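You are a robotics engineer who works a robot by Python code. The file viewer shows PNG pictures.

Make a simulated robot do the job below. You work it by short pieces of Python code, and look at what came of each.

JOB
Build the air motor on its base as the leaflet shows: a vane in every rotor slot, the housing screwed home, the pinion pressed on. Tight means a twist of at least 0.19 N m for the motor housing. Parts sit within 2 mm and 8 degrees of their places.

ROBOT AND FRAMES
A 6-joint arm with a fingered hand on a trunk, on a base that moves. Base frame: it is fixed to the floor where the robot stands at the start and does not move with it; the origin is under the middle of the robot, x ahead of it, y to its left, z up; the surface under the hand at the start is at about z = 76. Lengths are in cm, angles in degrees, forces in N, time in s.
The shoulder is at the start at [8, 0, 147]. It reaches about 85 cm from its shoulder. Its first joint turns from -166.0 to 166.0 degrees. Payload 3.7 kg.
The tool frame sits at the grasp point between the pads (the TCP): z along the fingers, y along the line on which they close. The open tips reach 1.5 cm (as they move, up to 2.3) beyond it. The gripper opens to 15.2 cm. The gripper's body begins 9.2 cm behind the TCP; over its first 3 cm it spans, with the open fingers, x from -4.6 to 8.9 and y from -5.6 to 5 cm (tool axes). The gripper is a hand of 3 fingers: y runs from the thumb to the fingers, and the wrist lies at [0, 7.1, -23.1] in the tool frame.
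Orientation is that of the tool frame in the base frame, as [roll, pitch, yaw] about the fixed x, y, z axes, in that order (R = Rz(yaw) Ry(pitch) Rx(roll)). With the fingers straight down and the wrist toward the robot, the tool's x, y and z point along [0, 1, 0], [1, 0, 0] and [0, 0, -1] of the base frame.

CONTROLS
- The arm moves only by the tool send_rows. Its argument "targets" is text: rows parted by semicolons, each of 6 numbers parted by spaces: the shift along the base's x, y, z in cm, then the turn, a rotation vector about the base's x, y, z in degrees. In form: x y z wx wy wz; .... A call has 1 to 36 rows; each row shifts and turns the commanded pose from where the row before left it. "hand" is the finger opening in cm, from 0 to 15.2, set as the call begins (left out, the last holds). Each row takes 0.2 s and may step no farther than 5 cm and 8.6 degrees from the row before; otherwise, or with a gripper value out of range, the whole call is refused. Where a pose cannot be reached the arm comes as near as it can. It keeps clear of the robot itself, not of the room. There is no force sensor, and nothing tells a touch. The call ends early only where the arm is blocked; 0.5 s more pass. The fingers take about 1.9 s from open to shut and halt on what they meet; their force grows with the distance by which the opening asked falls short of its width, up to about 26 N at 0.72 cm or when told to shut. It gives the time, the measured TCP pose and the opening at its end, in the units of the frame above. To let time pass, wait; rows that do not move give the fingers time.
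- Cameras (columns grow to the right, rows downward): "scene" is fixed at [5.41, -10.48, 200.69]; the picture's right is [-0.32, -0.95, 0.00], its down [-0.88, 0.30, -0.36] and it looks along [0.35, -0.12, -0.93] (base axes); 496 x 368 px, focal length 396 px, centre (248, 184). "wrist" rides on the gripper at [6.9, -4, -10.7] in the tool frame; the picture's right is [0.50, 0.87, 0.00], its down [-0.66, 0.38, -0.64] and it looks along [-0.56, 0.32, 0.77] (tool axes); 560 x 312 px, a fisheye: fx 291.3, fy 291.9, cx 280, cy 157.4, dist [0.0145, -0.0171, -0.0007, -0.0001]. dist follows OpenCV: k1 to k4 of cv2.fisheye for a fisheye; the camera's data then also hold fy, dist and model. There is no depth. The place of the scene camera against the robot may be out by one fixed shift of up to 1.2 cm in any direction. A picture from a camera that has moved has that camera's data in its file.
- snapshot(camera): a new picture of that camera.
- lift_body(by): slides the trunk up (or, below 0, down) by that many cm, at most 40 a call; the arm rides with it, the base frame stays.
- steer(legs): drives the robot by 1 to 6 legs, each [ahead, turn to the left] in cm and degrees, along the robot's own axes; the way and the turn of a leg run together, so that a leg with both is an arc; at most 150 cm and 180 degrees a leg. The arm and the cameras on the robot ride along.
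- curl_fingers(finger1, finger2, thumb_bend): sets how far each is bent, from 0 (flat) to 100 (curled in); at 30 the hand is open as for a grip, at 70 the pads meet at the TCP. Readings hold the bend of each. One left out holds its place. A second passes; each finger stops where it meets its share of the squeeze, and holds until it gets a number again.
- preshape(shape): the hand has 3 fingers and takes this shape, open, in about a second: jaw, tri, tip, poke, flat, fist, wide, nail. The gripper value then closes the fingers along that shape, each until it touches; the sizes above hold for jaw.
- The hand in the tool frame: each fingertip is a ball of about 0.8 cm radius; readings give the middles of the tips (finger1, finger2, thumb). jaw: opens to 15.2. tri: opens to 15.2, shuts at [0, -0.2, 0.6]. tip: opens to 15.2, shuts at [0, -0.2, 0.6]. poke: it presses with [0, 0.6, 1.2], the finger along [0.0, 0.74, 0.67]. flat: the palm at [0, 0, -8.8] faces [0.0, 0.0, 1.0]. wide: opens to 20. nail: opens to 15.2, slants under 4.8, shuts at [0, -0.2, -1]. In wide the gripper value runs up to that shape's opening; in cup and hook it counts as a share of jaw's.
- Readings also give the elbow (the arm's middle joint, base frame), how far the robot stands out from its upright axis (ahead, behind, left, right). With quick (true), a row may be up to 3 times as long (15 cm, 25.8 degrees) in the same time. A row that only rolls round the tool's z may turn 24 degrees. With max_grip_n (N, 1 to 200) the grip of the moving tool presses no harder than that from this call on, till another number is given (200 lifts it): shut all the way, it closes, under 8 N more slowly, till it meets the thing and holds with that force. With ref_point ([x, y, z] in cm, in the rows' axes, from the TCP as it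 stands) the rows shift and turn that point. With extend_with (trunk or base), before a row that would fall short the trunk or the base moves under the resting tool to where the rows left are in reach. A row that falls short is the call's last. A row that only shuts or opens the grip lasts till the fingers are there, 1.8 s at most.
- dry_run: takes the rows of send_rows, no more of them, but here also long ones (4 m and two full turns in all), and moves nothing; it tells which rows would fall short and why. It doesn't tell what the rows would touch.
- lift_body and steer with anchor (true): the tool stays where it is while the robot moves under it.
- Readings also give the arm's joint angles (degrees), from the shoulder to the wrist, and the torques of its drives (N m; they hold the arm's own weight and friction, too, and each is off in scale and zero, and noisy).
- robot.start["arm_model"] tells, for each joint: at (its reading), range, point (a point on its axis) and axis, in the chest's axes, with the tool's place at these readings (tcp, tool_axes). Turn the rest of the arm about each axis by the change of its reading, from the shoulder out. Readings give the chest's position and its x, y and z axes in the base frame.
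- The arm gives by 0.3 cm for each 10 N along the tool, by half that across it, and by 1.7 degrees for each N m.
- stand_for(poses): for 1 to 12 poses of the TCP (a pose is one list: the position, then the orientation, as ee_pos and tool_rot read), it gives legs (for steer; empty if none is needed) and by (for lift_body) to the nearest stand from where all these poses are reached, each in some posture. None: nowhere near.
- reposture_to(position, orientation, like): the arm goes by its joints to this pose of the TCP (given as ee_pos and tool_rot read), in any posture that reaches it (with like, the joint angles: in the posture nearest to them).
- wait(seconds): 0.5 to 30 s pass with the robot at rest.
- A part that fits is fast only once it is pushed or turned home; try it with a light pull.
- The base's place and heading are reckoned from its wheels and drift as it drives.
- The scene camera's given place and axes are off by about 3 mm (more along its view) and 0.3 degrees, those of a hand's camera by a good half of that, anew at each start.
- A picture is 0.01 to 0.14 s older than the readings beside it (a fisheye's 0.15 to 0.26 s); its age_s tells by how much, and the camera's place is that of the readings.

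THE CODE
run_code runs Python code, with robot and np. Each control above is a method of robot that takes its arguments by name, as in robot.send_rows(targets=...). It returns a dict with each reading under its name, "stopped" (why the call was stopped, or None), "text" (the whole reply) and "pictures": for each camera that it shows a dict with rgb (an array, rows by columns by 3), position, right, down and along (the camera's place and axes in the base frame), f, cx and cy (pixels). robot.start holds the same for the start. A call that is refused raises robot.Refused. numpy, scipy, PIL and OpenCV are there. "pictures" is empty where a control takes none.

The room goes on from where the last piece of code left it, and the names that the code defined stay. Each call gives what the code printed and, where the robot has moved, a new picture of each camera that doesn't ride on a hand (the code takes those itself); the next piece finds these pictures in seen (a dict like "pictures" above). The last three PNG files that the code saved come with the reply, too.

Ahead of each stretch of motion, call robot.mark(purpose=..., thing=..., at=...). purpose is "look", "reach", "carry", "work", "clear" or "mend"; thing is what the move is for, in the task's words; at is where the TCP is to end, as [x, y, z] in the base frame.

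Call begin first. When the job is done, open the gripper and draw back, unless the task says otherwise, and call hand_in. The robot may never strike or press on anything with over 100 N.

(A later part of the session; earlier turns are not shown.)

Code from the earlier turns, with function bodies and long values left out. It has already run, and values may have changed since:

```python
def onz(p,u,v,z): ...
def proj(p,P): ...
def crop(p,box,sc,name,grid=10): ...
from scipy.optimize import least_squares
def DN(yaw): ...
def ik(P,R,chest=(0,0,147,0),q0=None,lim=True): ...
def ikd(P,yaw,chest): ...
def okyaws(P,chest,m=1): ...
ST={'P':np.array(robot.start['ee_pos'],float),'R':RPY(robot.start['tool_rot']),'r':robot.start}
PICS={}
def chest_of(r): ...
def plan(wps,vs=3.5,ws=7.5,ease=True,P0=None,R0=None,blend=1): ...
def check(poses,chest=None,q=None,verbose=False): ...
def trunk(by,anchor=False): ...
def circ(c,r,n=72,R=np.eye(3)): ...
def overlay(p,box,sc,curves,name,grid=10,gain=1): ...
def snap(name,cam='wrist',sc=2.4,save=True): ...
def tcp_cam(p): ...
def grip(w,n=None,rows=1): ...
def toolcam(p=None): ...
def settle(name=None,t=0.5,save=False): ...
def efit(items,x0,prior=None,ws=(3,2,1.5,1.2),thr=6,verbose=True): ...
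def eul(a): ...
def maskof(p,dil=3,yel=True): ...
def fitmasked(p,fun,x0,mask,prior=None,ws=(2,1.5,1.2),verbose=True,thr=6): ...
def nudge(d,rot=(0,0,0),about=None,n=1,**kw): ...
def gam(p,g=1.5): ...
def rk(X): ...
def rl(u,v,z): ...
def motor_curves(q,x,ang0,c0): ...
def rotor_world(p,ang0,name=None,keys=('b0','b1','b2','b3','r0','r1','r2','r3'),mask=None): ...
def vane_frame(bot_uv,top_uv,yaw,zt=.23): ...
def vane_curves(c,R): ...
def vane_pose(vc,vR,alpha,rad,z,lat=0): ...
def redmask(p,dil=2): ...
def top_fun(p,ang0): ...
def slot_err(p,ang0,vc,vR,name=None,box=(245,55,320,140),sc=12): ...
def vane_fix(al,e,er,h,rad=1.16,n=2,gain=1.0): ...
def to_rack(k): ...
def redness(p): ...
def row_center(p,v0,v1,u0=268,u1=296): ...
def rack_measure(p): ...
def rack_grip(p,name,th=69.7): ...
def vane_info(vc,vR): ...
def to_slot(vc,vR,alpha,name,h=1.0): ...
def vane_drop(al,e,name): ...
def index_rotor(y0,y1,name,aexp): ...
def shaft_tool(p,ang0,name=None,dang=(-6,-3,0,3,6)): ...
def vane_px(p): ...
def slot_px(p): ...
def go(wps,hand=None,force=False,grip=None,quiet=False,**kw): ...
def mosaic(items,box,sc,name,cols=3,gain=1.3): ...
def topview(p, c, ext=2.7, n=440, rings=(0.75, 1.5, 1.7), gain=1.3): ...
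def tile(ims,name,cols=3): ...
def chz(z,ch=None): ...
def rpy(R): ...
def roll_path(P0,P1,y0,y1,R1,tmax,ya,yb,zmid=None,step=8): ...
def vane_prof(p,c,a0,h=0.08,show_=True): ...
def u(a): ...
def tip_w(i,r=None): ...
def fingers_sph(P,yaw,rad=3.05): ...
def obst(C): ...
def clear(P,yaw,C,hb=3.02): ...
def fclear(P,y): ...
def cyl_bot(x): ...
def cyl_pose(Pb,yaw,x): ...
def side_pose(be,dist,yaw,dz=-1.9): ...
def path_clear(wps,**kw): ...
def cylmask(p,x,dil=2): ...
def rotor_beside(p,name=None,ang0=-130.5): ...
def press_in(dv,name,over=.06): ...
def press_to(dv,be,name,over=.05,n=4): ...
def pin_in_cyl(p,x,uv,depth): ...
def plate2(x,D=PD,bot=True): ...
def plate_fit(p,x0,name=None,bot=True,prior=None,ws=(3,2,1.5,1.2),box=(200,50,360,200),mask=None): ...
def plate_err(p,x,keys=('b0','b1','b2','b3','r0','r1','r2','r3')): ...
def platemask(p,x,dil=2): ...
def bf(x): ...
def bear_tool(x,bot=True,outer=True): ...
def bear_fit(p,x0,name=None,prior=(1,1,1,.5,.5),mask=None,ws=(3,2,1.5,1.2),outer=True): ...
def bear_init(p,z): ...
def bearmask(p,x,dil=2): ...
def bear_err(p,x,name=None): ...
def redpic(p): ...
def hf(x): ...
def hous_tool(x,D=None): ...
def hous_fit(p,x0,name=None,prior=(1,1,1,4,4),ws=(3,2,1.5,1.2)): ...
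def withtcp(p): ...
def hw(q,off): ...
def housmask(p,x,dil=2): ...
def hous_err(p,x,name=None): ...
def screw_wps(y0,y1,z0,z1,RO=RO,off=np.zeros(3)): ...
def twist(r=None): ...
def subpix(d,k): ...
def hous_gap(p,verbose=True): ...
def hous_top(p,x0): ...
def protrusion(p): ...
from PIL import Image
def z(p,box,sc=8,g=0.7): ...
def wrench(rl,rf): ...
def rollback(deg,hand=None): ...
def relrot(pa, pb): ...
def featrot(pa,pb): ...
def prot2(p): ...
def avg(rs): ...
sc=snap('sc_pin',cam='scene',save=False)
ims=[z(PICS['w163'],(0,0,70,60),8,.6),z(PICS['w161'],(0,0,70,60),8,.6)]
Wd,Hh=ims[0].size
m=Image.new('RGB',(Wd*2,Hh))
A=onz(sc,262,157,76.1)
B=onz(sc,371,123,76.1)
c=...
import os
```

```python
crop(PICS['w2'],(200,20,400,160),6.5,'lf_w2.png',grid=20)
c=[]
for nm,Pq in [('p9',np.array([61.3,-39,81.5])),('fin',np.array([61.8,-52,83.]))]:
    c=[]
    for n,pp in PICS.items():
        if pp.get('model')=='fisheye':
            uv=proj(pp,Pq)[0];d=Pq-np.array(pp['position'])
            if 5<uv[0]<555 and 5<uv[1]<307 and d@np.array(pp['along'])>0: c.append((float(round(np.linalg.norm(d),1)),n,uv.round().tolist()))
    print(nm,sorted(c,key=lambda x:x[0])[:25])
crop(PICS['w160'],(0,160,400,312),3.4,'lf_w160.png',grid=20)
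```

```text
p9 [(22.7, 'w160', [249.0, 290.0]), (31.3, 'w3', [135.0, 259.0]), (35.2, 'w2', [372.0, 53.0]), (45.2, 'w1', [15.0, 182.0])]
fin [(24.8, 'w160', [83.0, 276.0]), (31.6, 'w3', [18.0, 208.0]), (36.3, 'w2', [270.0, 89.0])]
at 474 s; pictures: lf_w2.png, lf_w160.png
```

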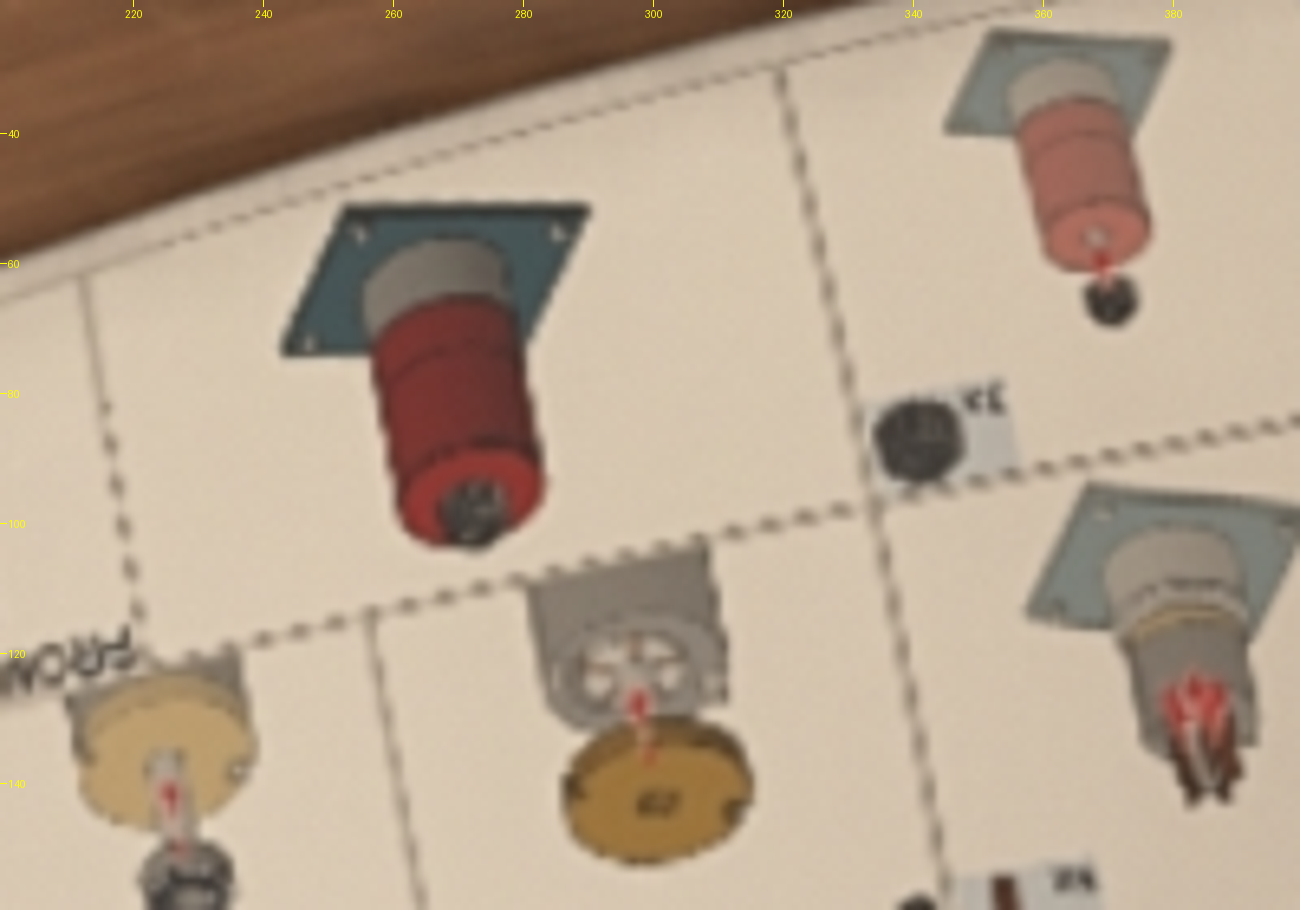

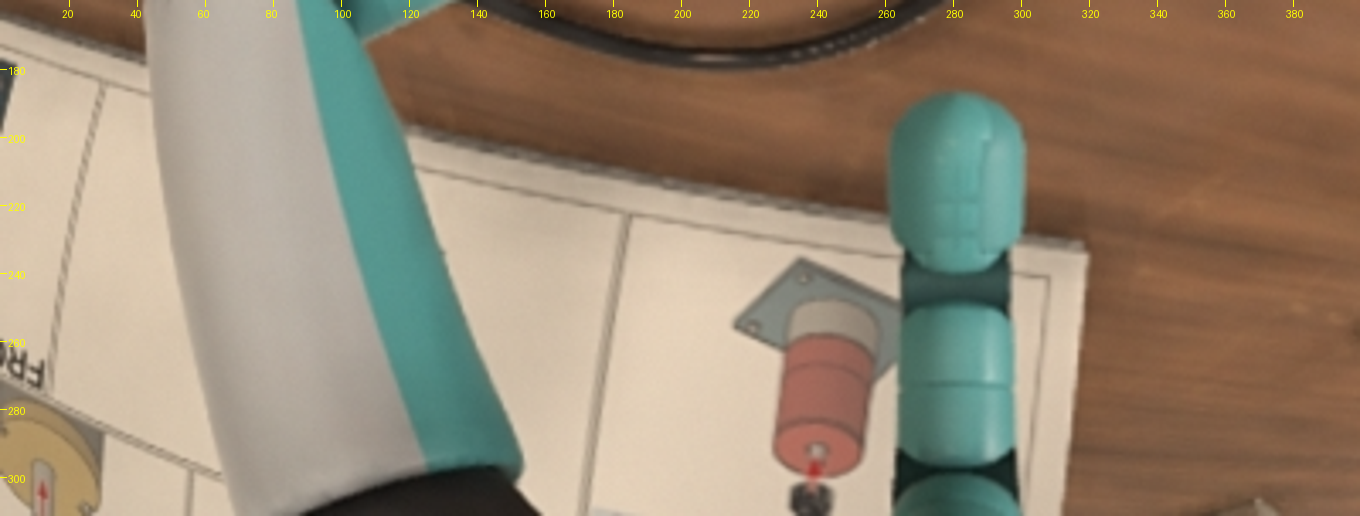

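```python
pp=PICS['w161']
def pt(x,y): return ((x-560)/8-.5,y/8-.5)
hub=[pt(*a) for a in [(645,165),(690,180),(720,240),(728,310),(712,380),(665,410),(610,385),(582,310),(585,240),(610,180)]]
bore=[pt(*a) for a in [(640,211),(675,228),(697,290),(688,340),(663,358),(625,335),(608,280),(615,230)]]
ttop=[pt(*a) for a in [(668,82),(717,83),(770,125),(820,270),(817,355),(787,410),(740,438),(697,428),(622,122)]]
tbot=[pt(*a) for a in [(785,28),(830,33),(880,68),(915,135),(930,210),(920,280),(895,335)]]
def res(x):
    cx,cy,rt,h1,rh,h2,rb=x;o=[]
    for pts,zz,rr in [(tbot,76.12,rt),(ttop,76.12+h1,rt),(hub,76.12+h2,rh),(bore,76.12+h2,rb)]:
        o+=[np.linalg.norm(onz(pp,*a,zz)[:2]-[cx,cy])-rr for a in pts]
    return np.array(o)
s=least_squares(res,[43.2,-53.8,1.2,1.3,.8,1.8,.5]);print(s.x,np.abs(s.fun).max())
```

```text
[ 43.48 -53.96   1.27   1.16   0.85   1.66   0.51] 0.07209123266649853
at 474 s; pictures: none, as the robot has not moved
```

```python
def zz_(p,box,sc,g=.5,rot=180):
    a=p['rgb'][box[1]:box[3],box[0]:box[2]].astype(float)/255
    a=np.clip((a-.1)/.4,0,1)
    im=Image.fromarray((a*255).astype(np.uint8));return im.resize((im.width*sc,im.height*sc),Image.LANCZOS).rotate(rot)
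ims=[zz_(PICS['w160'],(222,282,252,312),14),zz_(PICS['w2'],(257,82,287,112),14),zz_(PICS['w2'],(326,72,356,102),14),zz_(PICS['w2'],(355,48,385,78),14),zz_(PICS['w3'],(5,195,35,225),14),zz_(PICS['w3'],(110,255,140,285),14)]
Wd,Hh=ims[0].size;m=Image.new('RGB',(Wd*3,Hh*2))
for i,im in enumerate(ims): m.paste(im,((i%3)*Wd,(i//3)*Hh))
m.save('lfpin.png')
crop(PICS['w3'],(0,150,200,312),6,'lf_w3.png',grid=20)
```

```text
at 474 s; pictures: lfpin.png, lf_w3.png
```

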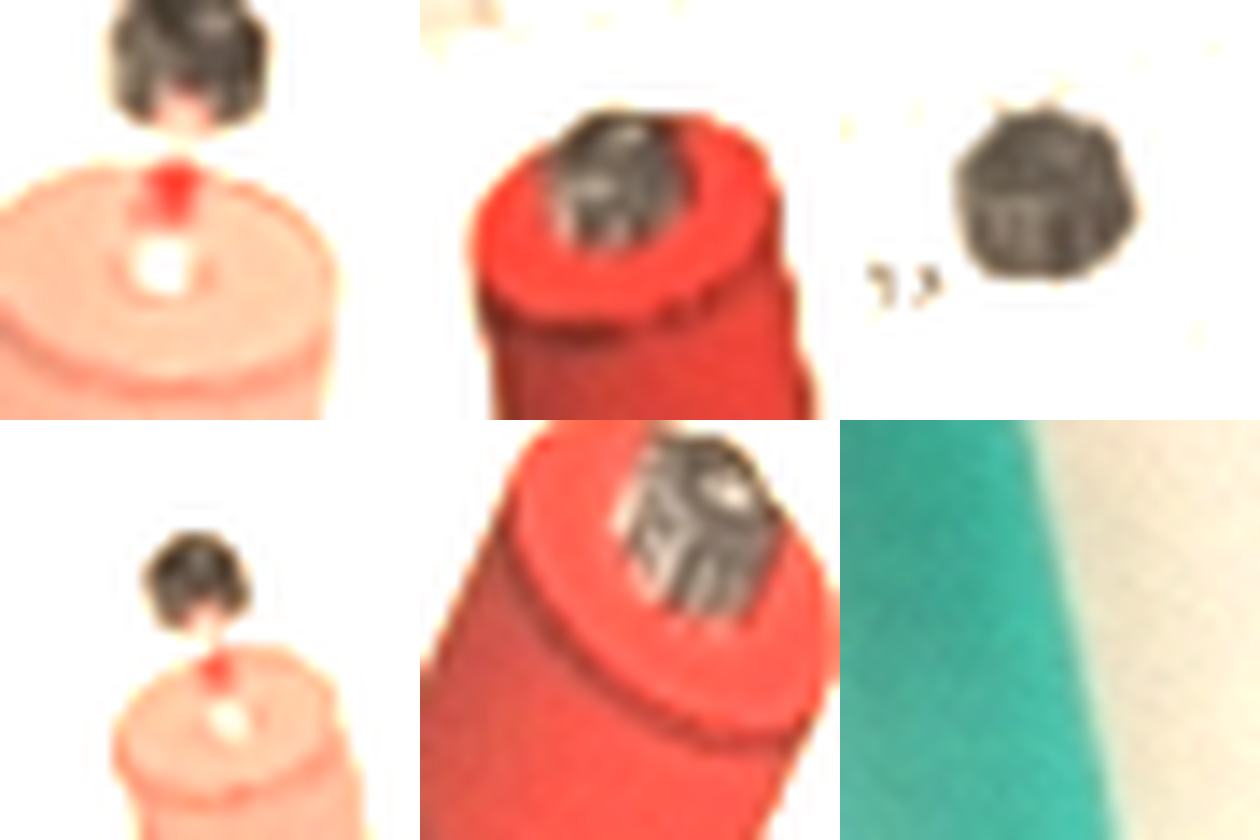

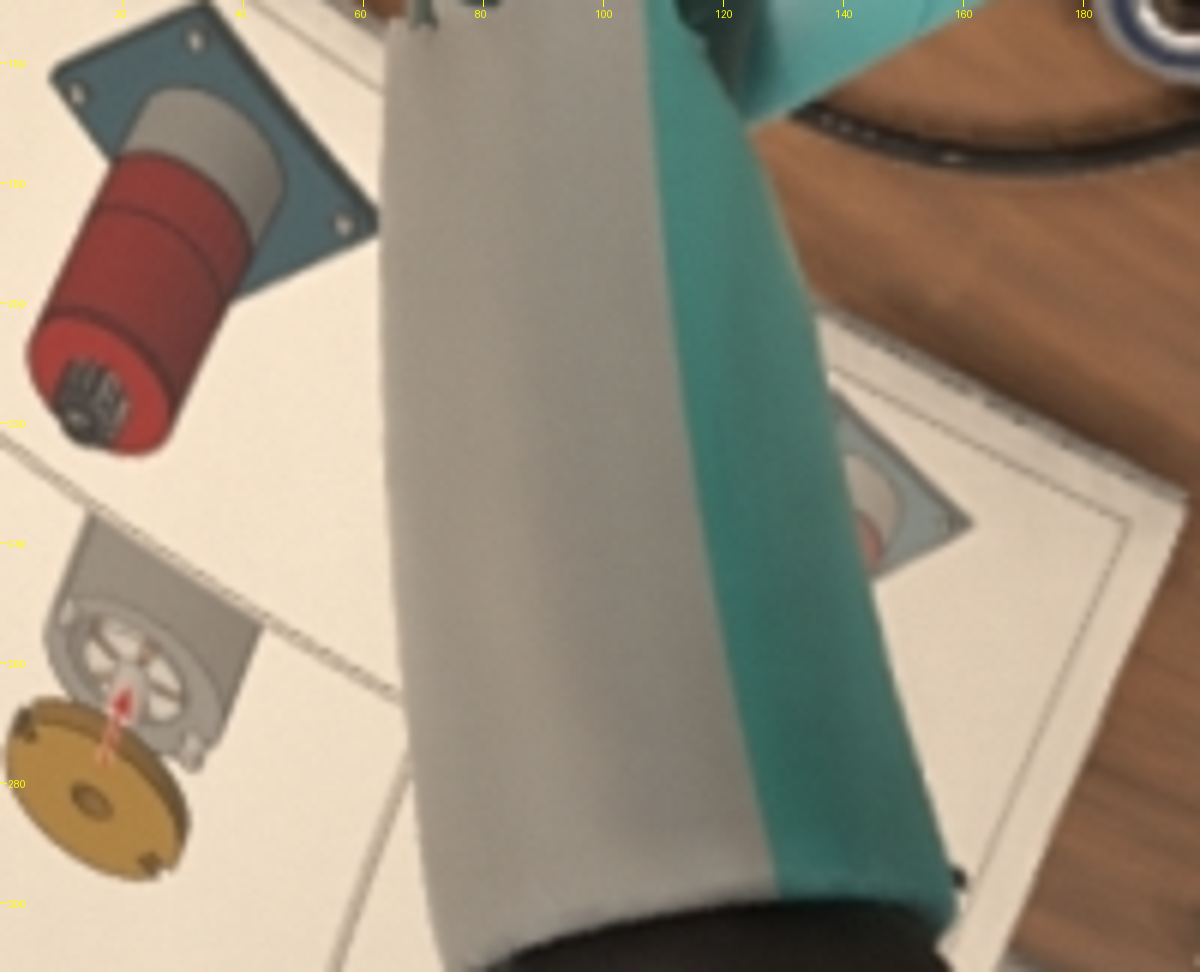

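```python
PIN=np.array([43.48,-53.96,76.12]);GD=dict(R=1.27,h1=1.16,rh=.85,H=1.66,rb=.51)
for ch in (147.5,128,126,124,122,120,118,116):
    print(ch,'grasp',okyaws(np.r_[PIN[:2],77.5],chz(ch),2),'hover',okyaws(np.r_[PIN[:2],82],chz(ch),2),'| shaft',okyaws(np.array([46.2,2.6,88]),chz(ch),2),okyaws(np.array([46.2,2.6,92.5]),chz(ch),2))
for ch in (130,134,138,142): print(ch,'| shaft',okyaws(np.array([46.2,2.6,87]),chz(ch),2),okyaws(np.array([46.2,2.6,92.5]),chz(ch),2))
```

```text
147.5 grasp - hover - | shaft [(-70, 30), (170, 260)] [(-70, 10), (180, 260)]
128 grasp [(-140, -130), (180, 200)] hover [(-140, -100), (160, 190)] | shaft [(-70, -30), (230, 260)] [(-60, -60), (260, 260)]
126 grasp [(-140, -110), (170, 200)] hover [(-140, -100), (150, 190)] | shaft [(-70, -40), (240, 260)] -
124 grasp [(-140, -110), (160, 200)] hover [(-140, -90), (150, 190)] | shaft [(-70, -60), (250, 260)] -
122 grasp [(-140, -100), (150, 190)] hover [(-140, -90), (140, 190)] | shaft - -
120 grasp [(-140, -90), (150, 190)] hover [(-140, -80), (140, 190)] | shaft - -
118 grasp [(-140, -90), (140, 190)] hover [(-140, -80), (130, 190)] | shaft - -
116 grasp [(-140, -80), (140, 190)] hover [(-140, -70), (130, 190)] | shaft - -
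130 | shaft [(-70, -20), (210, 260)] [(-70, -50), (240, 260)]
134 | shaft [(-70, -10), (200, 260)] [(-70, -30), (220, 260)]
138 | shaft [(-70, 0), (190, 260)] [(-70, -20), (210, 260)]
142 | shaft [(-70, 10), (180, 260)] [(-70, 0), (200, 260)]
at 474 s; pictures: none, as the robot has not moved
```

```python
M0=np.array([46.25,2.62])
w1=[(np.r_[M0,81.7],100),(np.r_[M0,82.3],132),(np.r_[M0,86.5],165),(np.r_[M0,92.0],192)]
w2=[(np.array([46,-4,95.5]),200),(np.array([44.5,-30,103]),194),(np.r_[PIN[:2],105.3],188)]
ps=plan(w1,ws=8.4);check(ps)
ps2=plan(w2,vs=4.5,P0=w1[-1][0],R0=DN(192));ok=check(ps2,q=ik(*ps[-1],chest_of(ST['r']),ikd(w1[-1][0],192,chest_of(ST['r']))[0])[0])
assert ok
robot.mark(purpose='clear',thing='motor housing',at=[46.25,2.62,92.0])
go(w1,ws=8.4)
snap('m_top',save=False)
robot.mark(purpose='reach',thing='pinion',at=[43.48,-53.96,77.65])
go(w2,vs=4.5,hand=4.4)
trunk(-23.5)
p=settle('pin1',save=True)
```

```text
check True rows 15 margin 2.6 qend [ -18.92    1.03    0.    100.1   -40.9  -103.07  -91.83]
check True rows 15 margin 13.7 qend [  60.52   46.54    0.     54.94  -15.28  -64.36 -156.32]
check True rows 15 margin 2.6 qend [ -18.92    1.03    0.    100.1   -40.9  -103.07  -91.83]
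t 477.7 pos [46.16, 2.74, 92.34] rot [179.8, -0.4, -168.1] w 8.89 stop None 
  q [-18.9, 1.1, 0.0, 101.0, -40.7, -104.1, -92.7] tq [0.35, 6.45, 0.82, 5.05, -0.6, 0.03, 0.07] 
  tips [[4.59, 2.7, 0.55], [-4.63, 2.61, 0.52], [0.03, -5.28, 0.6]] chest [7.96, -0.47, 147.5] [7.99, -0.46, 0.2]
  cmd [46.25  2.62 92.  ] err [-0.09  0.12  0.34] rot err [ 0.11  0.43 -0.1 ]
check True rows 15 margin 13.7 qend [  60.5    46.57    0.     54.89  -15.29  -64.34 -156.3 ]
t 481.1 pos [43.36, -53.8, 105.71] rot [179.5, 0.1, -171.6] w 4.32 stop None 
  q [60.7, 46.5, 0.0, 56.3, -14.4, -66.0, -157.4] tq [-0.12, 17.06, 0.67, 5.77, -0.29, 0.73, 0.11] 
  tips [[2.56, 1.51, 0.59], [-2.56, 1.57, 0.62], [0.0, -2.99, 0.63]] chest [7.99, -0.51, 147.5] [7.99, -0.46, 0.2]
  cmd [ 43.48 -53.96 105.3 ] err [-0.12  0.16  0.41] rot err [ 0.51 -0.03  0.4 ]
t 484.4 pos [43.36, -53.83, 82.45] rot [179.6, 0.1, -171.7] w 4.32 stop None 
  q [60.7, 46.4, 0.0, 55.8, -14.6, -65.1, -157.1] tq [0.17, 16.98, 0.9, 5.31, -0.24, 0.7, 0.1] 
  tips [[2.56, 1.51, 0.59], [-2.56, 1.57, 0.62], [0.0, -2.99, 0.63]] chest [7.96, -0.64, 124.5] [7.99, -0.46, 0.2]
  cmd [ 43.48 -53.96  81.8 ] err [-0.12  0.13  0.65]
t 484.9 pos [43.42, -53.92, 82.3] rot [179.6, 0.1, -171.7] w 4.32 stop None 
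  q [60.7, 46.3, 0.0, 55.7, -14.6, -65.0, -157.0] tq [0.3, 17.05, 0.76, 5.38, -0.19, 0.6, 0.05] 
  tips [[2.56, 1.51, 0.59], [-2.56, 1.57, 0.62], [0.0, -2.99, 0.63]] chest [7.96, -0.64, 124.5] [7.99, -0.46, 0.2]
  tcp by cam [ 43.24 -53.81  82.35]
at 485 s; pictures: scene, pin1.png
```

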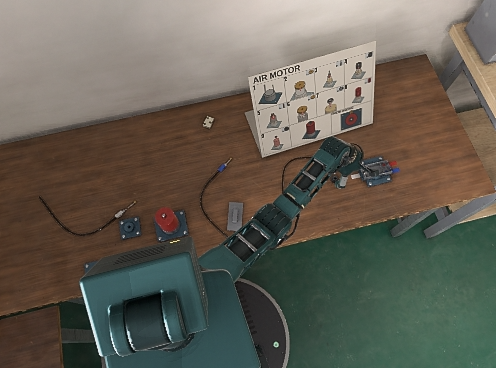

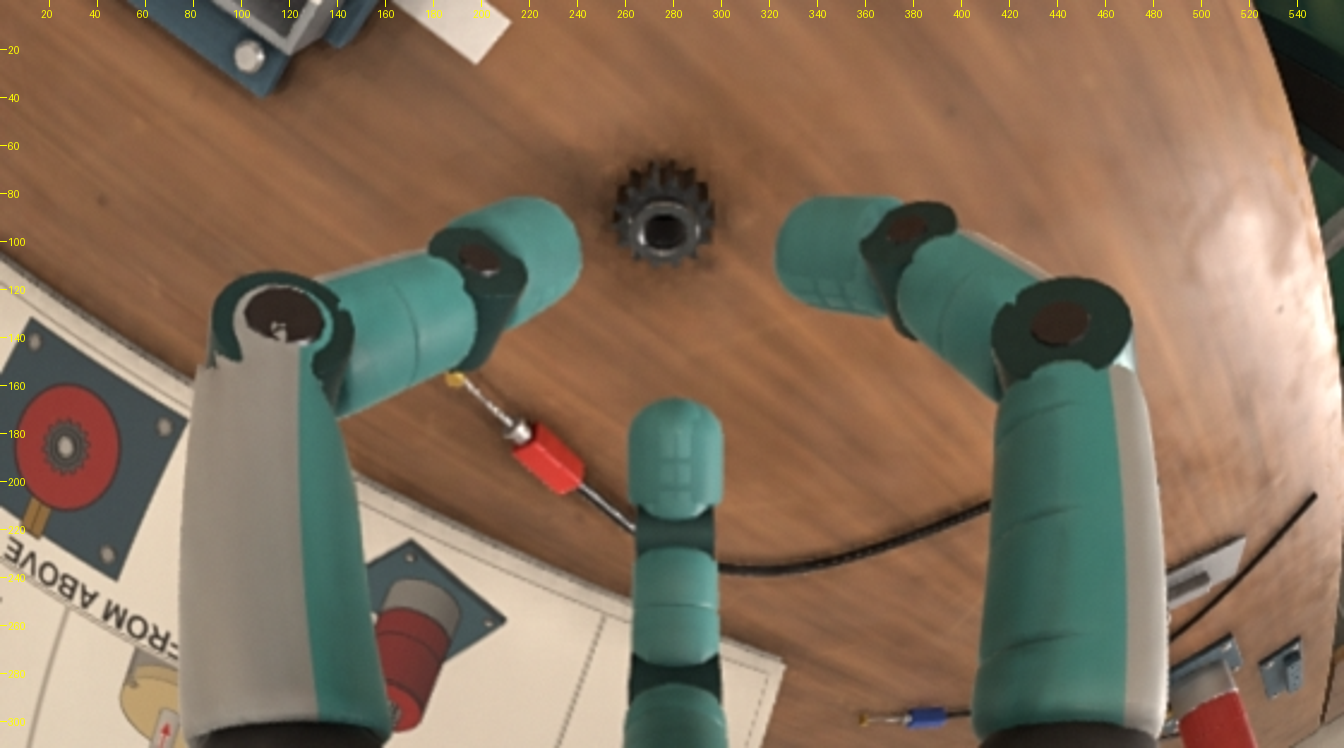

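```python
p=PICS['pin1']
def pinw(x):
    c=np.array([x[0],x[1],x[2]]);return [circ(c,GD['rh'],40),circ(c,GD['rb'],30)]
c0=onz(p,276,95,77.78);print(c0)
x=efit([(p,pinw)],[c0[0],c0[1],77.78],prior=[1,1,.02],ws=(2,1.5,1.2),thr=3)
overlay(p,(245,55,310,120),14,pinw(x)+[circ([x[0],x[1],76.12],GD['R']),circ([x[0],x[1],76.12+GD['h1']],GD['R'])],'pinfit.png',gain=1.8)
P,R=tcp_cam(p);print('pinion in tool',R.T@(x-P),'tcp',P)
PINX=x.copy()
for uv in [(212,8),(198,26)]: print([onz(p,*uv,zz) for zz in (76.2,77,78)])
```

```text
[ 43.48 -53.92  77.78]
fit [43.532, -53.842, 77.795] 
  sd [0.016, 0.013, 0.036] rms 0.40 n 65
pinion in tool [-0.27 -0.1   4.55] tcp [ 43.24 -53.81  82.35]
[array([ 41.8 , -59.85,  76.2 ]), array([ 41.57, -59.81,  77.  ]), array([ 41.28, -59.74,  78.  ])]
[array([ 43.19, -59.96,  76.2 ]), array([ 42.89, -59.9 ,  77.  ]), array([ 42.52, -59.84,  78.  ])]
at 485 s; pictures: pinfit.png
```

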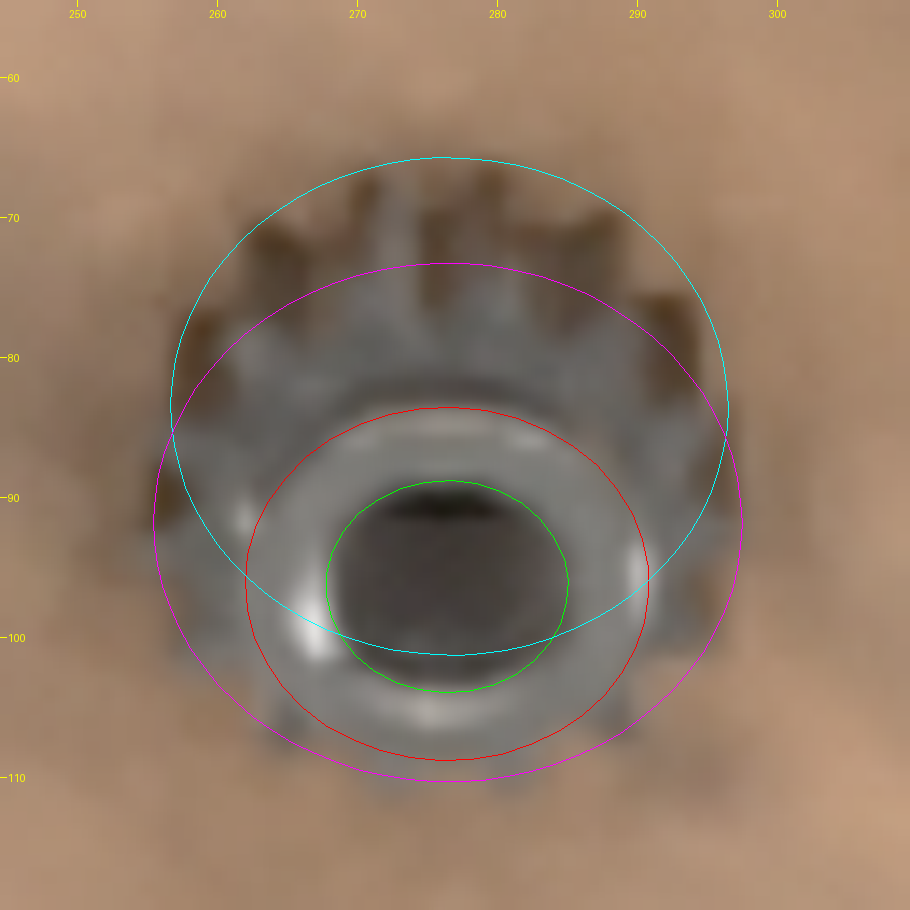

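```python
d=PINX-P;tgt=ST['P']+np.array([d[0]-.05,d[1],-4.35])
go([(ST['P']+np.array([d[0]-.05,d[1],-2.0]),188),(tgt,188)],vs=1.3,hand=3.7)
p=settle('pin2',save=True)
def pin_tool(x,hub=True):
    Rt=eul([x[3],x[4],0]);c=np.array(x[:3])
    return [k@Rt.T+c for k in [circ([0,0,0],GD['rh'],44),circ([0,0,0],GD['rb'],34)]]
def pin_all(x):
    Rt=eul([x[3],x[4],0]);c=np.array(x[:3])
    return pin_tool(x)+[k@Rt.T+c for k in [circ([0,0,GD['H']],GD['R'],44),circ([0,0,GD['H']-GD['h1']],GD['R'],44)]]
def pin_fit(p,x0,name=None,prior=(1,1,1,.5,.5),ws=(3,2,1.5,1.2)):
    t=toolcam(p);x,g=fitmasked(t,pin_tool,x0,maskof(p,2,False),prior=list(prior),ws=ws,thr=2.5)
    if name: overlay(t,(235,85,325,175),10,pin_all(x),name,gain=1.8)
    return x
P2,R2=tcp_cam(p);x0=R2.T@(PINX-P2);print(x0)
xp=pin_fit(p,np.r_[x0,0,0],'pinfit.png',prior=(1,1,.1,.3,.3))
```

```text
check True rows 5 margin 16.4 qend [  60.2    46.97    0.     43.53  -17.34  -53.9  -152.39]
t 486.4 pos [43.64, -53.88, 77.81] rot [179.6, 0.1, -171.6] w 3.65 stop None 
  q [60.5, 46.7, 0.0, 45.2, -16.2, -55.4, -153.8] tq [0.6, 17.12, 0.88, 5.85, -0.19, 0.67, 0.04] 
  tips [[2.26, 1.32, 0.62], [-2.32, 1.35, 0.62], [-0.02, -2.6, 0.59]] chest [7.97, -0.64, 124.5] [7.99, -0.46, 0.2]
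  cmd [ 43.72 -53.99  77.45] err [-0.08  0.11  0.36] rot err [ 0.41 -0.04  0.4 ]
t 486.9 pos [43.62, -53.88, 77.81] rot [179.6, 0.1, -171.6] w 3.62 stop None 
  q [60.5, 46.7, 0.0, 45.3, -16.2, -55.4, -153.8] tq [0.27, 16.95, 0.68, 5.5, -0.2, 0.57, 0.07] 
  tips [[2.26, 1.32, 0.62], [-2.32, 1.35, 0.62], [-0.02, -2.6, 0.59]] chest [7.96, -0.64, 124.5] [7.99, -0.46, 0.2]
  tcp by cam [ 43.42 -53.88  77.92]
[-0.11  0.02  0.13]
fit [0.01, -0.136, -0.158, 0.081, 0.043] 
  sd [0.042, 0.025, 0.067, 0.438, 0.429] rms 0.45 n 80
at 487 s; pictures: scene, pin2.png, pinfit.png
```

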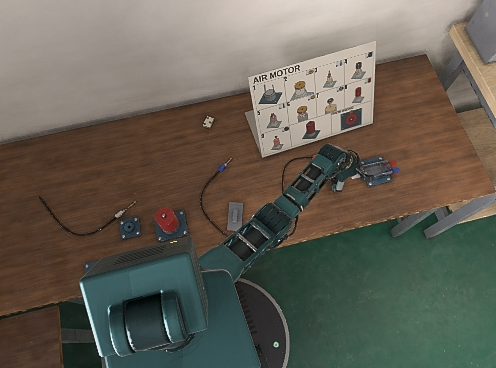

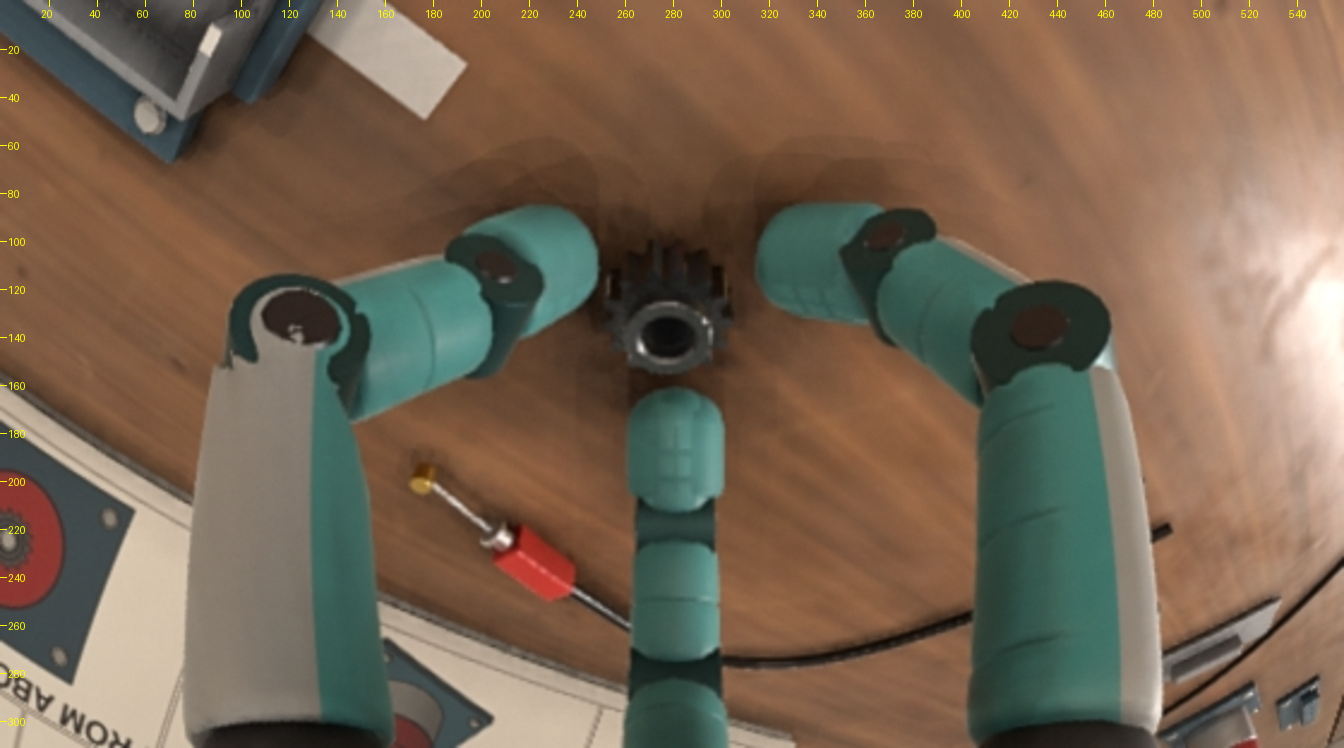

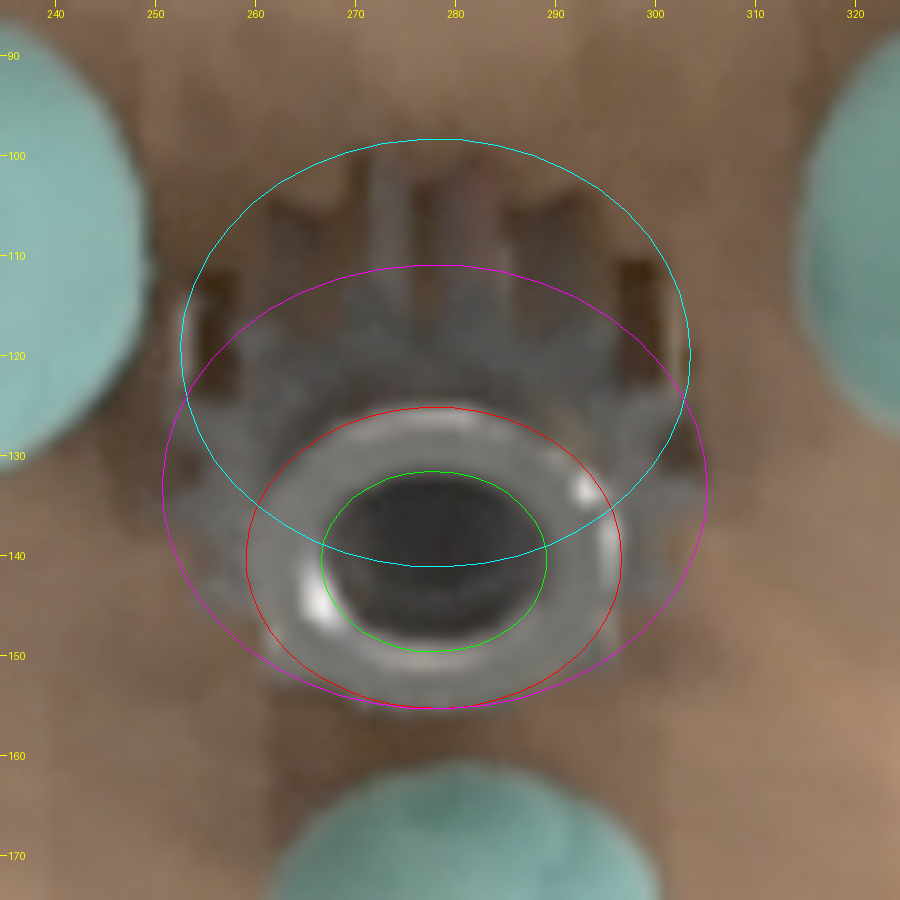

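```python
def f2(x):
    c=np.array(x[:3]);return [circ(c,x[3],40),circ(c,x[4],30)]
def withP(p,P):
    q=dict(p);q['position']=np.array(p['position'])+P-tcp_cam(p)[0];return q
p1,p2=PICS['pin1'],PICS['pin2']
for a,b in [(p1,p2),(withP(p1,np.array(p1['r']['ee_pos'])),withP(p2,np.array(p2['r']['ee_pos'])))]:
    # each picture alone for the ring's apparent size, then the height from the change in size
    out=[]
    for q in (a,b):
        c0=onz(q,*((276.5,96) if q is a else (277.8,140)),77.78)
        x=efit([(q,lambda x:f2([x[0],x[1],77.78,x[2],x[3]]))],[c0[0],c0[1],.85,.51],prior=[1,1,1,1],ws=(2,1.5,1.2),thr=3);out.append(x)
    # triangulate the centre
    A=[];B=[]
    for q,x in zip((a,b),out):
        o=np.array(q['position']);d=np.array([x[0],x[1],77.78])-o;d/=np.linalg.norm(d);M=np.eye(3)-np.outer(d,d);A.append(M);B.append(M@o)
    X=np.linalg.lstsq(np.vstack(A),np.concatenate(B),rcond=None)[0];Pb,Rb=tcp_cam(b);print('centre',X,'in tool',Rb.T@(X-Pb))
```

```text
fit [43.542, -53.833, 0.866, 0.518] 
  sd [0.006, 0.007, 0.007, 0.006] rms 0.38 n 68
fit [43.61, -53.885, 0.879, 0.519] 
  sd [0.006, 0.006, 0.005, 0.007] rms 0.41 n 74
centre [ 43.53 -53.89  77.87] in tool [-0.11 -0.03  0.06]
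fit [43.699, -53.961, 0.863, 0.516] 
  sd [0.006, 0.007, 0.007, 0.006] rms 0.39 n 68
fit [43.74, -53.934, 0.87, 0.512] 
  sd [0.006, 0.006, 0.005, 0.007] rms 0.42 n 74
centre [ 43.6  -54.04  78.01] in tool [ 0.04 -0.15 -0.2 ]
at 487 s; pictures: none, as the robot has not moved
```

```python
nudge([0,0,-.18])
grip(0,14,rows=2)
p=settle('pin3',save=True)
GD.update(rh=.87,rb=.517)
xp=pin_fit(p,[0,0,-.2,0,0],'pinfit.png',prior=(1,1,.15,.5,.5))
```

```text
check True rows 1 margin 19.8 qend [  60.2    47.05    0.     42.98  -17.44  -53.45 -152.21]
t 487.3 pos [43.58, -53.97, 77.77] rot [179.6, 0.1, -171.6] w 3.62 stop None 
  q [60.5, 46.8, 0.0, 44.9, -16.3, -55.1, -153.7] tq [0.24, 17.78, 0.87, 5.19, -0.24, 0.68, 0.11] 
  tips [[2.26, 1.32, 0.62], [-2.32, 1.35, 0.62], [-0.02, -2.6, 0.59]] chest [7.96, -0.64, 124.5] [7.99, -0.46, 0.2]
  cmd [ 43.72 -53.99  77.27] err [-0.14  0.02  0.5 ] rot err [ 0.41 -0.04  0.4 ]
t 488.8 pos [43.57, -53.86, 77.68] rot [179.7, 0.0, -171.7] w 2.18 stop None 
  q [60.5, 46.6, 0.0, 45.2, -16.3, -55.2, -153.7] tq [0.34, 17.82, 1.0, 5.56, -0.22, 0.62, 0.07] 
  tips [[1.47, 0.79, 0.55], [-1.53, 0.89, 0.64], [-0.01, -1.8, 0.54]] chest [7.96, -0.64, 124.5] [7.99, -0.46, 0.2]
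t 489.3 pos [43.57, -53.87, 77.7] rot [179.7, 0.0, -171.7] w 2.18 stop None 
  q [60.5, 46.6, 0.0, 45.2, -16.3, -55.2, -153.7] tq [0.22, 17.73, 0.84, 5.59, -0.2, 0.62, 0.07] 
  tips [[1.47, 0.79, 0.55], [-1.53, 0.89, 0.64], [-0.01, -1.8, 0.54]] chest [7.96, -0.64, 124.5] [7.99, -0.46, 0.2]
  tcp by cam [ 43.48 -53.86  77.78]
fit [-0.224, 0.124, 0.022, 0.376, 0.397] 
  sd [0.045, 0.027, 0.069, 0.731, 0.718] rms 0.39 n 70
at 489 s; pictures: scene, pin3.png, pinfit.png
```

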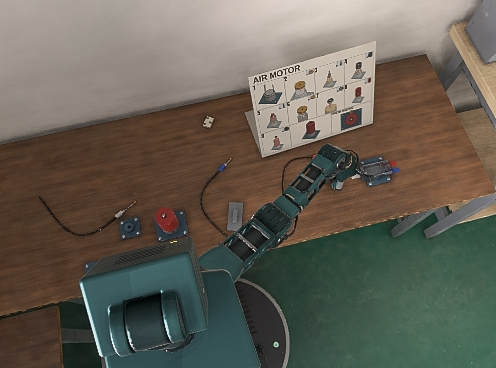

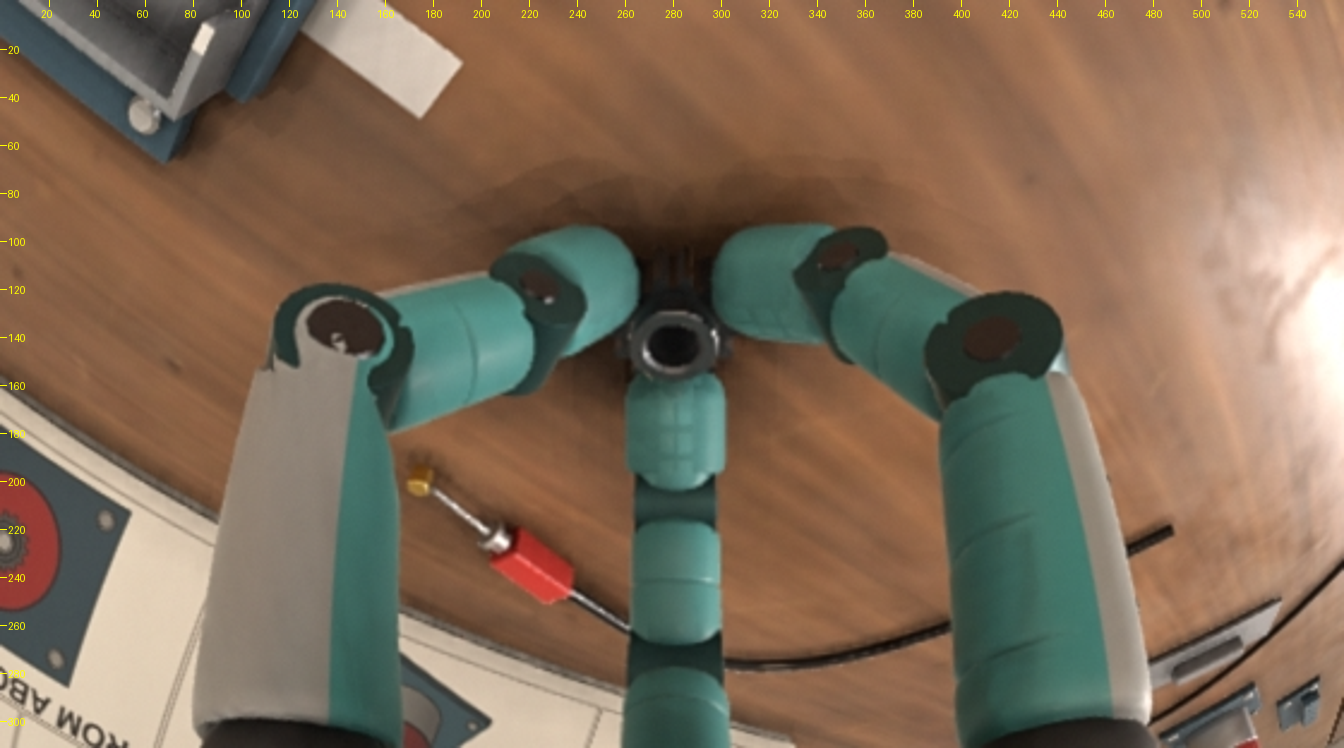

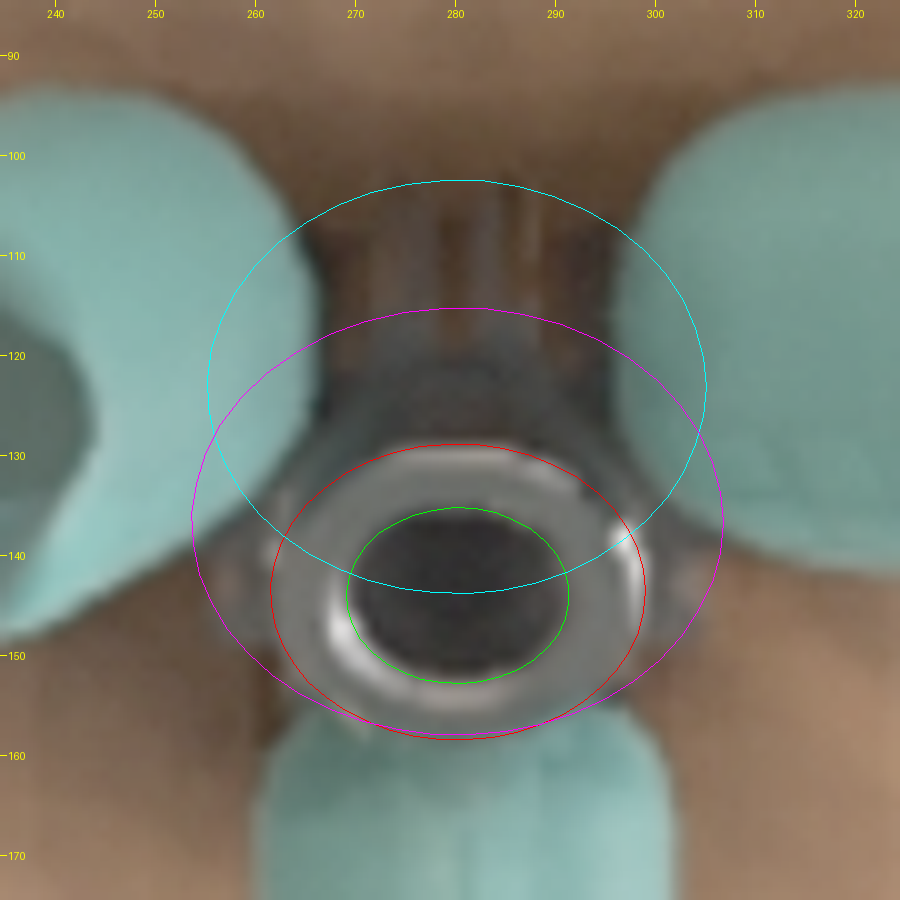

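```python
robot.mark(purpose='carry',thing='pinion',at=[46.2,2.6,88.3])
go([(ST['P']+np.array([0,0,4.0]),188)],vs=.9)
p=snap('pin4');xp=pin_fit(p,[-.1,.05,-.2,0,0],'pinfit.png',prior=(1,1,.02,.5,.5))
xp3=pin_fit(PICS['pin3'],[-.1,.05,-.2,0,0],None,prior=(1,1,.02,.5,.5))
```

```text
check True rows 6 margin 16.6 qend [  60.2    46.44    0.     52.91  -15.77  -62.39 -155.35]
t 490.8 pos [43.52, -53.89, 81.74] rot [179.7, 0.2, -171.7] w 2.18 stop None 
  q [60.5, 46.3, 0.0, 54.6, -14.8, -63.9, -156.6] tq [0.45, 18.07, 0.77, 5.25, -0.14, 0.54, 0.03] 
  tips [[1.47, 0.79, 0.55], [-1.53, 0.89, 0.64], [-0.01, -1.8, 0.54]] chest [7.96, -0.64, 124.5] [7.99, -0.46, 0.2]
  cmd [ 43.72 -53.99  81.27] err [-0.2   0.1   0.47] rot err [ 0.33 -0.16  0.3 ]
fit [-0.174, 0.089, -0.05, 0.481, 1.629] 
  sd [0.061, 0.036, 0.092, 0.906, 1.201] rms 0.46 n 68
fit [-0.111, 0.055, -0.146, 0.576, 2.147] 
  sd [0.055, 0.033, 0.083, 0.934, 1.126] rms 0.44 n 68
at 491 s; pictures: scene, pin4.png, pinfit.png
```

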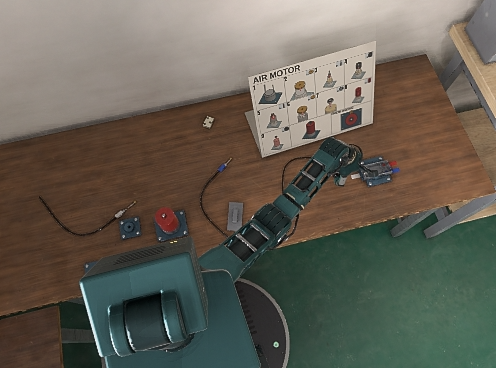

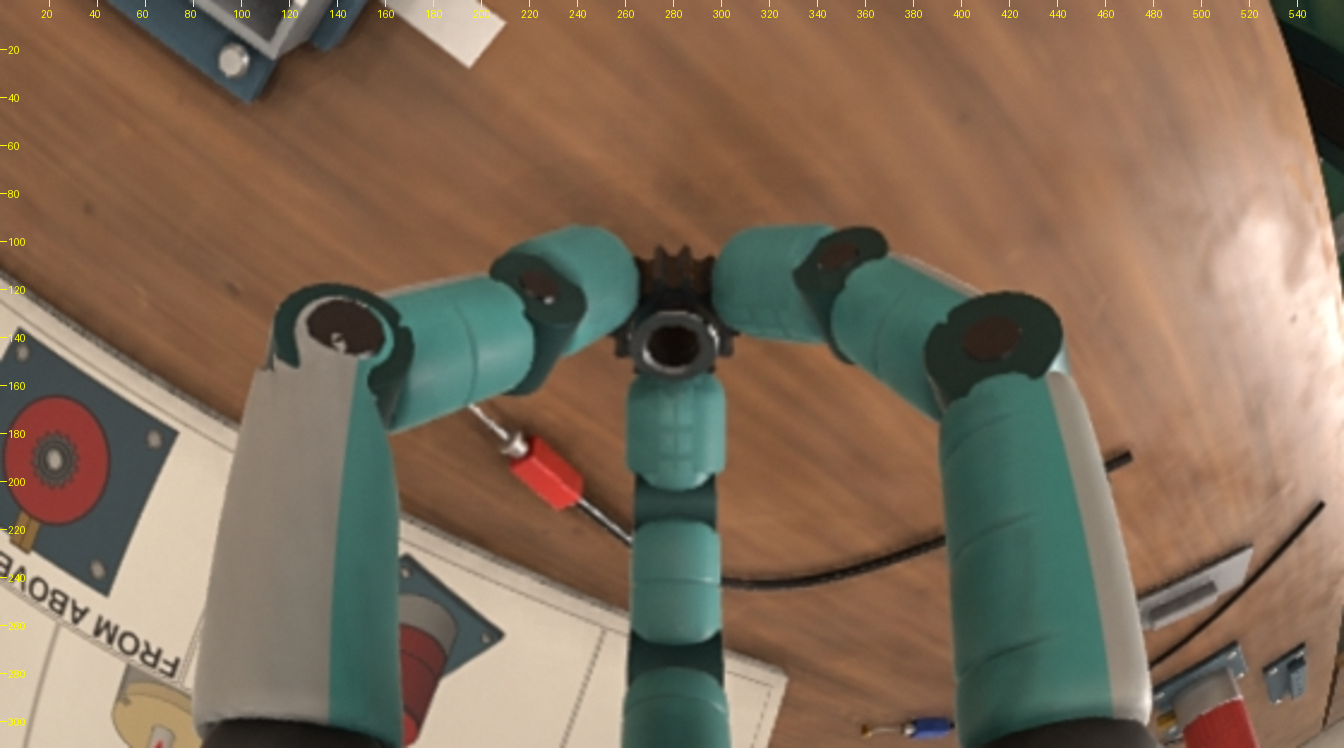

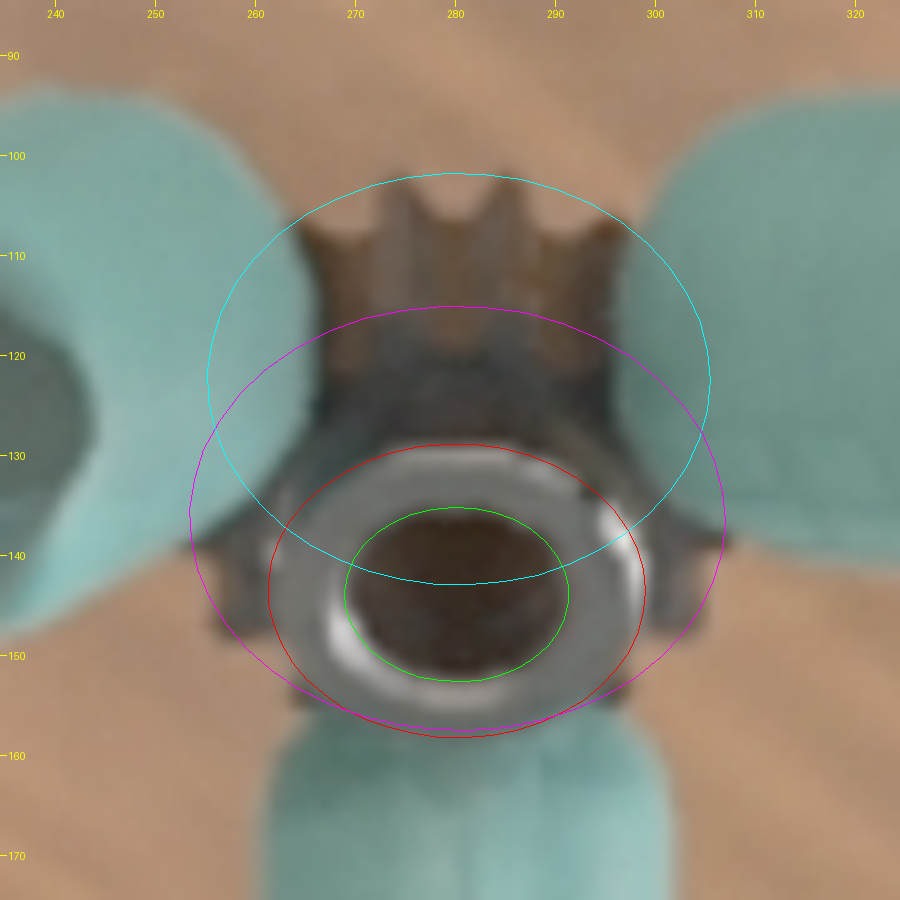

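```python
trunk(12)
go([(np.array([45.5,-18,93.2]),219),(np.array([46.25,2.62,91.7]),238)],vs=4.2)
p=settle('pin5',save=True)
xp=pin_fit(p,[-.1,.05,-.2,0,0],None,prior=(1,1,.02,.5,.5))
```

```text
t 492.7 pos [43.5, -53.82, 93.72] rot [179.6, 0.1, -171.7] w 2.18 stop None 
  q [60.5, 46.3, 0.0, 55.5, -14.7, -64.9, -156.8] tq [0.57, 17.63, 0.82, 5.87, -0.11, 0.54, 0.0] 
  tips [[1.47, 0.79, 0.55], [-1.53, 0.89, 0.64], [-0.01, -1.8, 0.54]] chest [8.02, -0.42, 135.96] [7.99, -0.46, 0.2]
  cmd [ 43.72 -53.99  93.27] err [-0.22  0.17  0.45]
check True rows 15 margin 6.9 qend [ -15.39   -2.21    0.    129.41  -28.55  -96.78 -143.69]
t 496.2 pos [46.04, 2.81, 92.3] rot [179.6, -0.1, -122.0] w 2.13 stop None 
  q [-15.9, -1.6, 0.0, 130.4, -28.7, -98.6, -144.1] tq [0.65, 5.43, 0.64, 4.62, -0.27, 0.65, 0.09] 
  tips [[1.47, 0.79, 0.55], [-1.53, 0.89, 0.64], [-0.01, -1.8, 0.54]] chest [8.01, -0.4, 135.96] [7.99, -0.46, 0.2]
  cmd [46.25  2.62 91.7 ] err [-0.21  0.19  0.6 ] rot err [ 0.13  0.39 -0.  ]
t 496.7 pos [46.05, 2.78, 92.28] rot [179.6, 0.1, -122.0] w 2.14 stop None 
  q [-15.7, -1.7, 0.0, 130.5, -28.5, -98.6, -144.1] tq [0.63, 5.4, 0.8, 4.92, -0.32, 0.54, 0.06] 
  tips [[1.47, 0.79, 0.55], [-1.53, 0.89, 0.64], [-0.01, -1.8, 0.54]] chest [8.02, -0.39, 135.96] [7.99, -0.46, 0.2]
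  tcp by cam [45.83  2.68 92.24]
fit [-0.092, 0.049, -0.184, 2.392, 1.521] 
  sd [0.029, 0.017, 0.042, 1.263, 1.05] rms 0.47 n 65
at 497 s; pictures: scene, pin5.png
```

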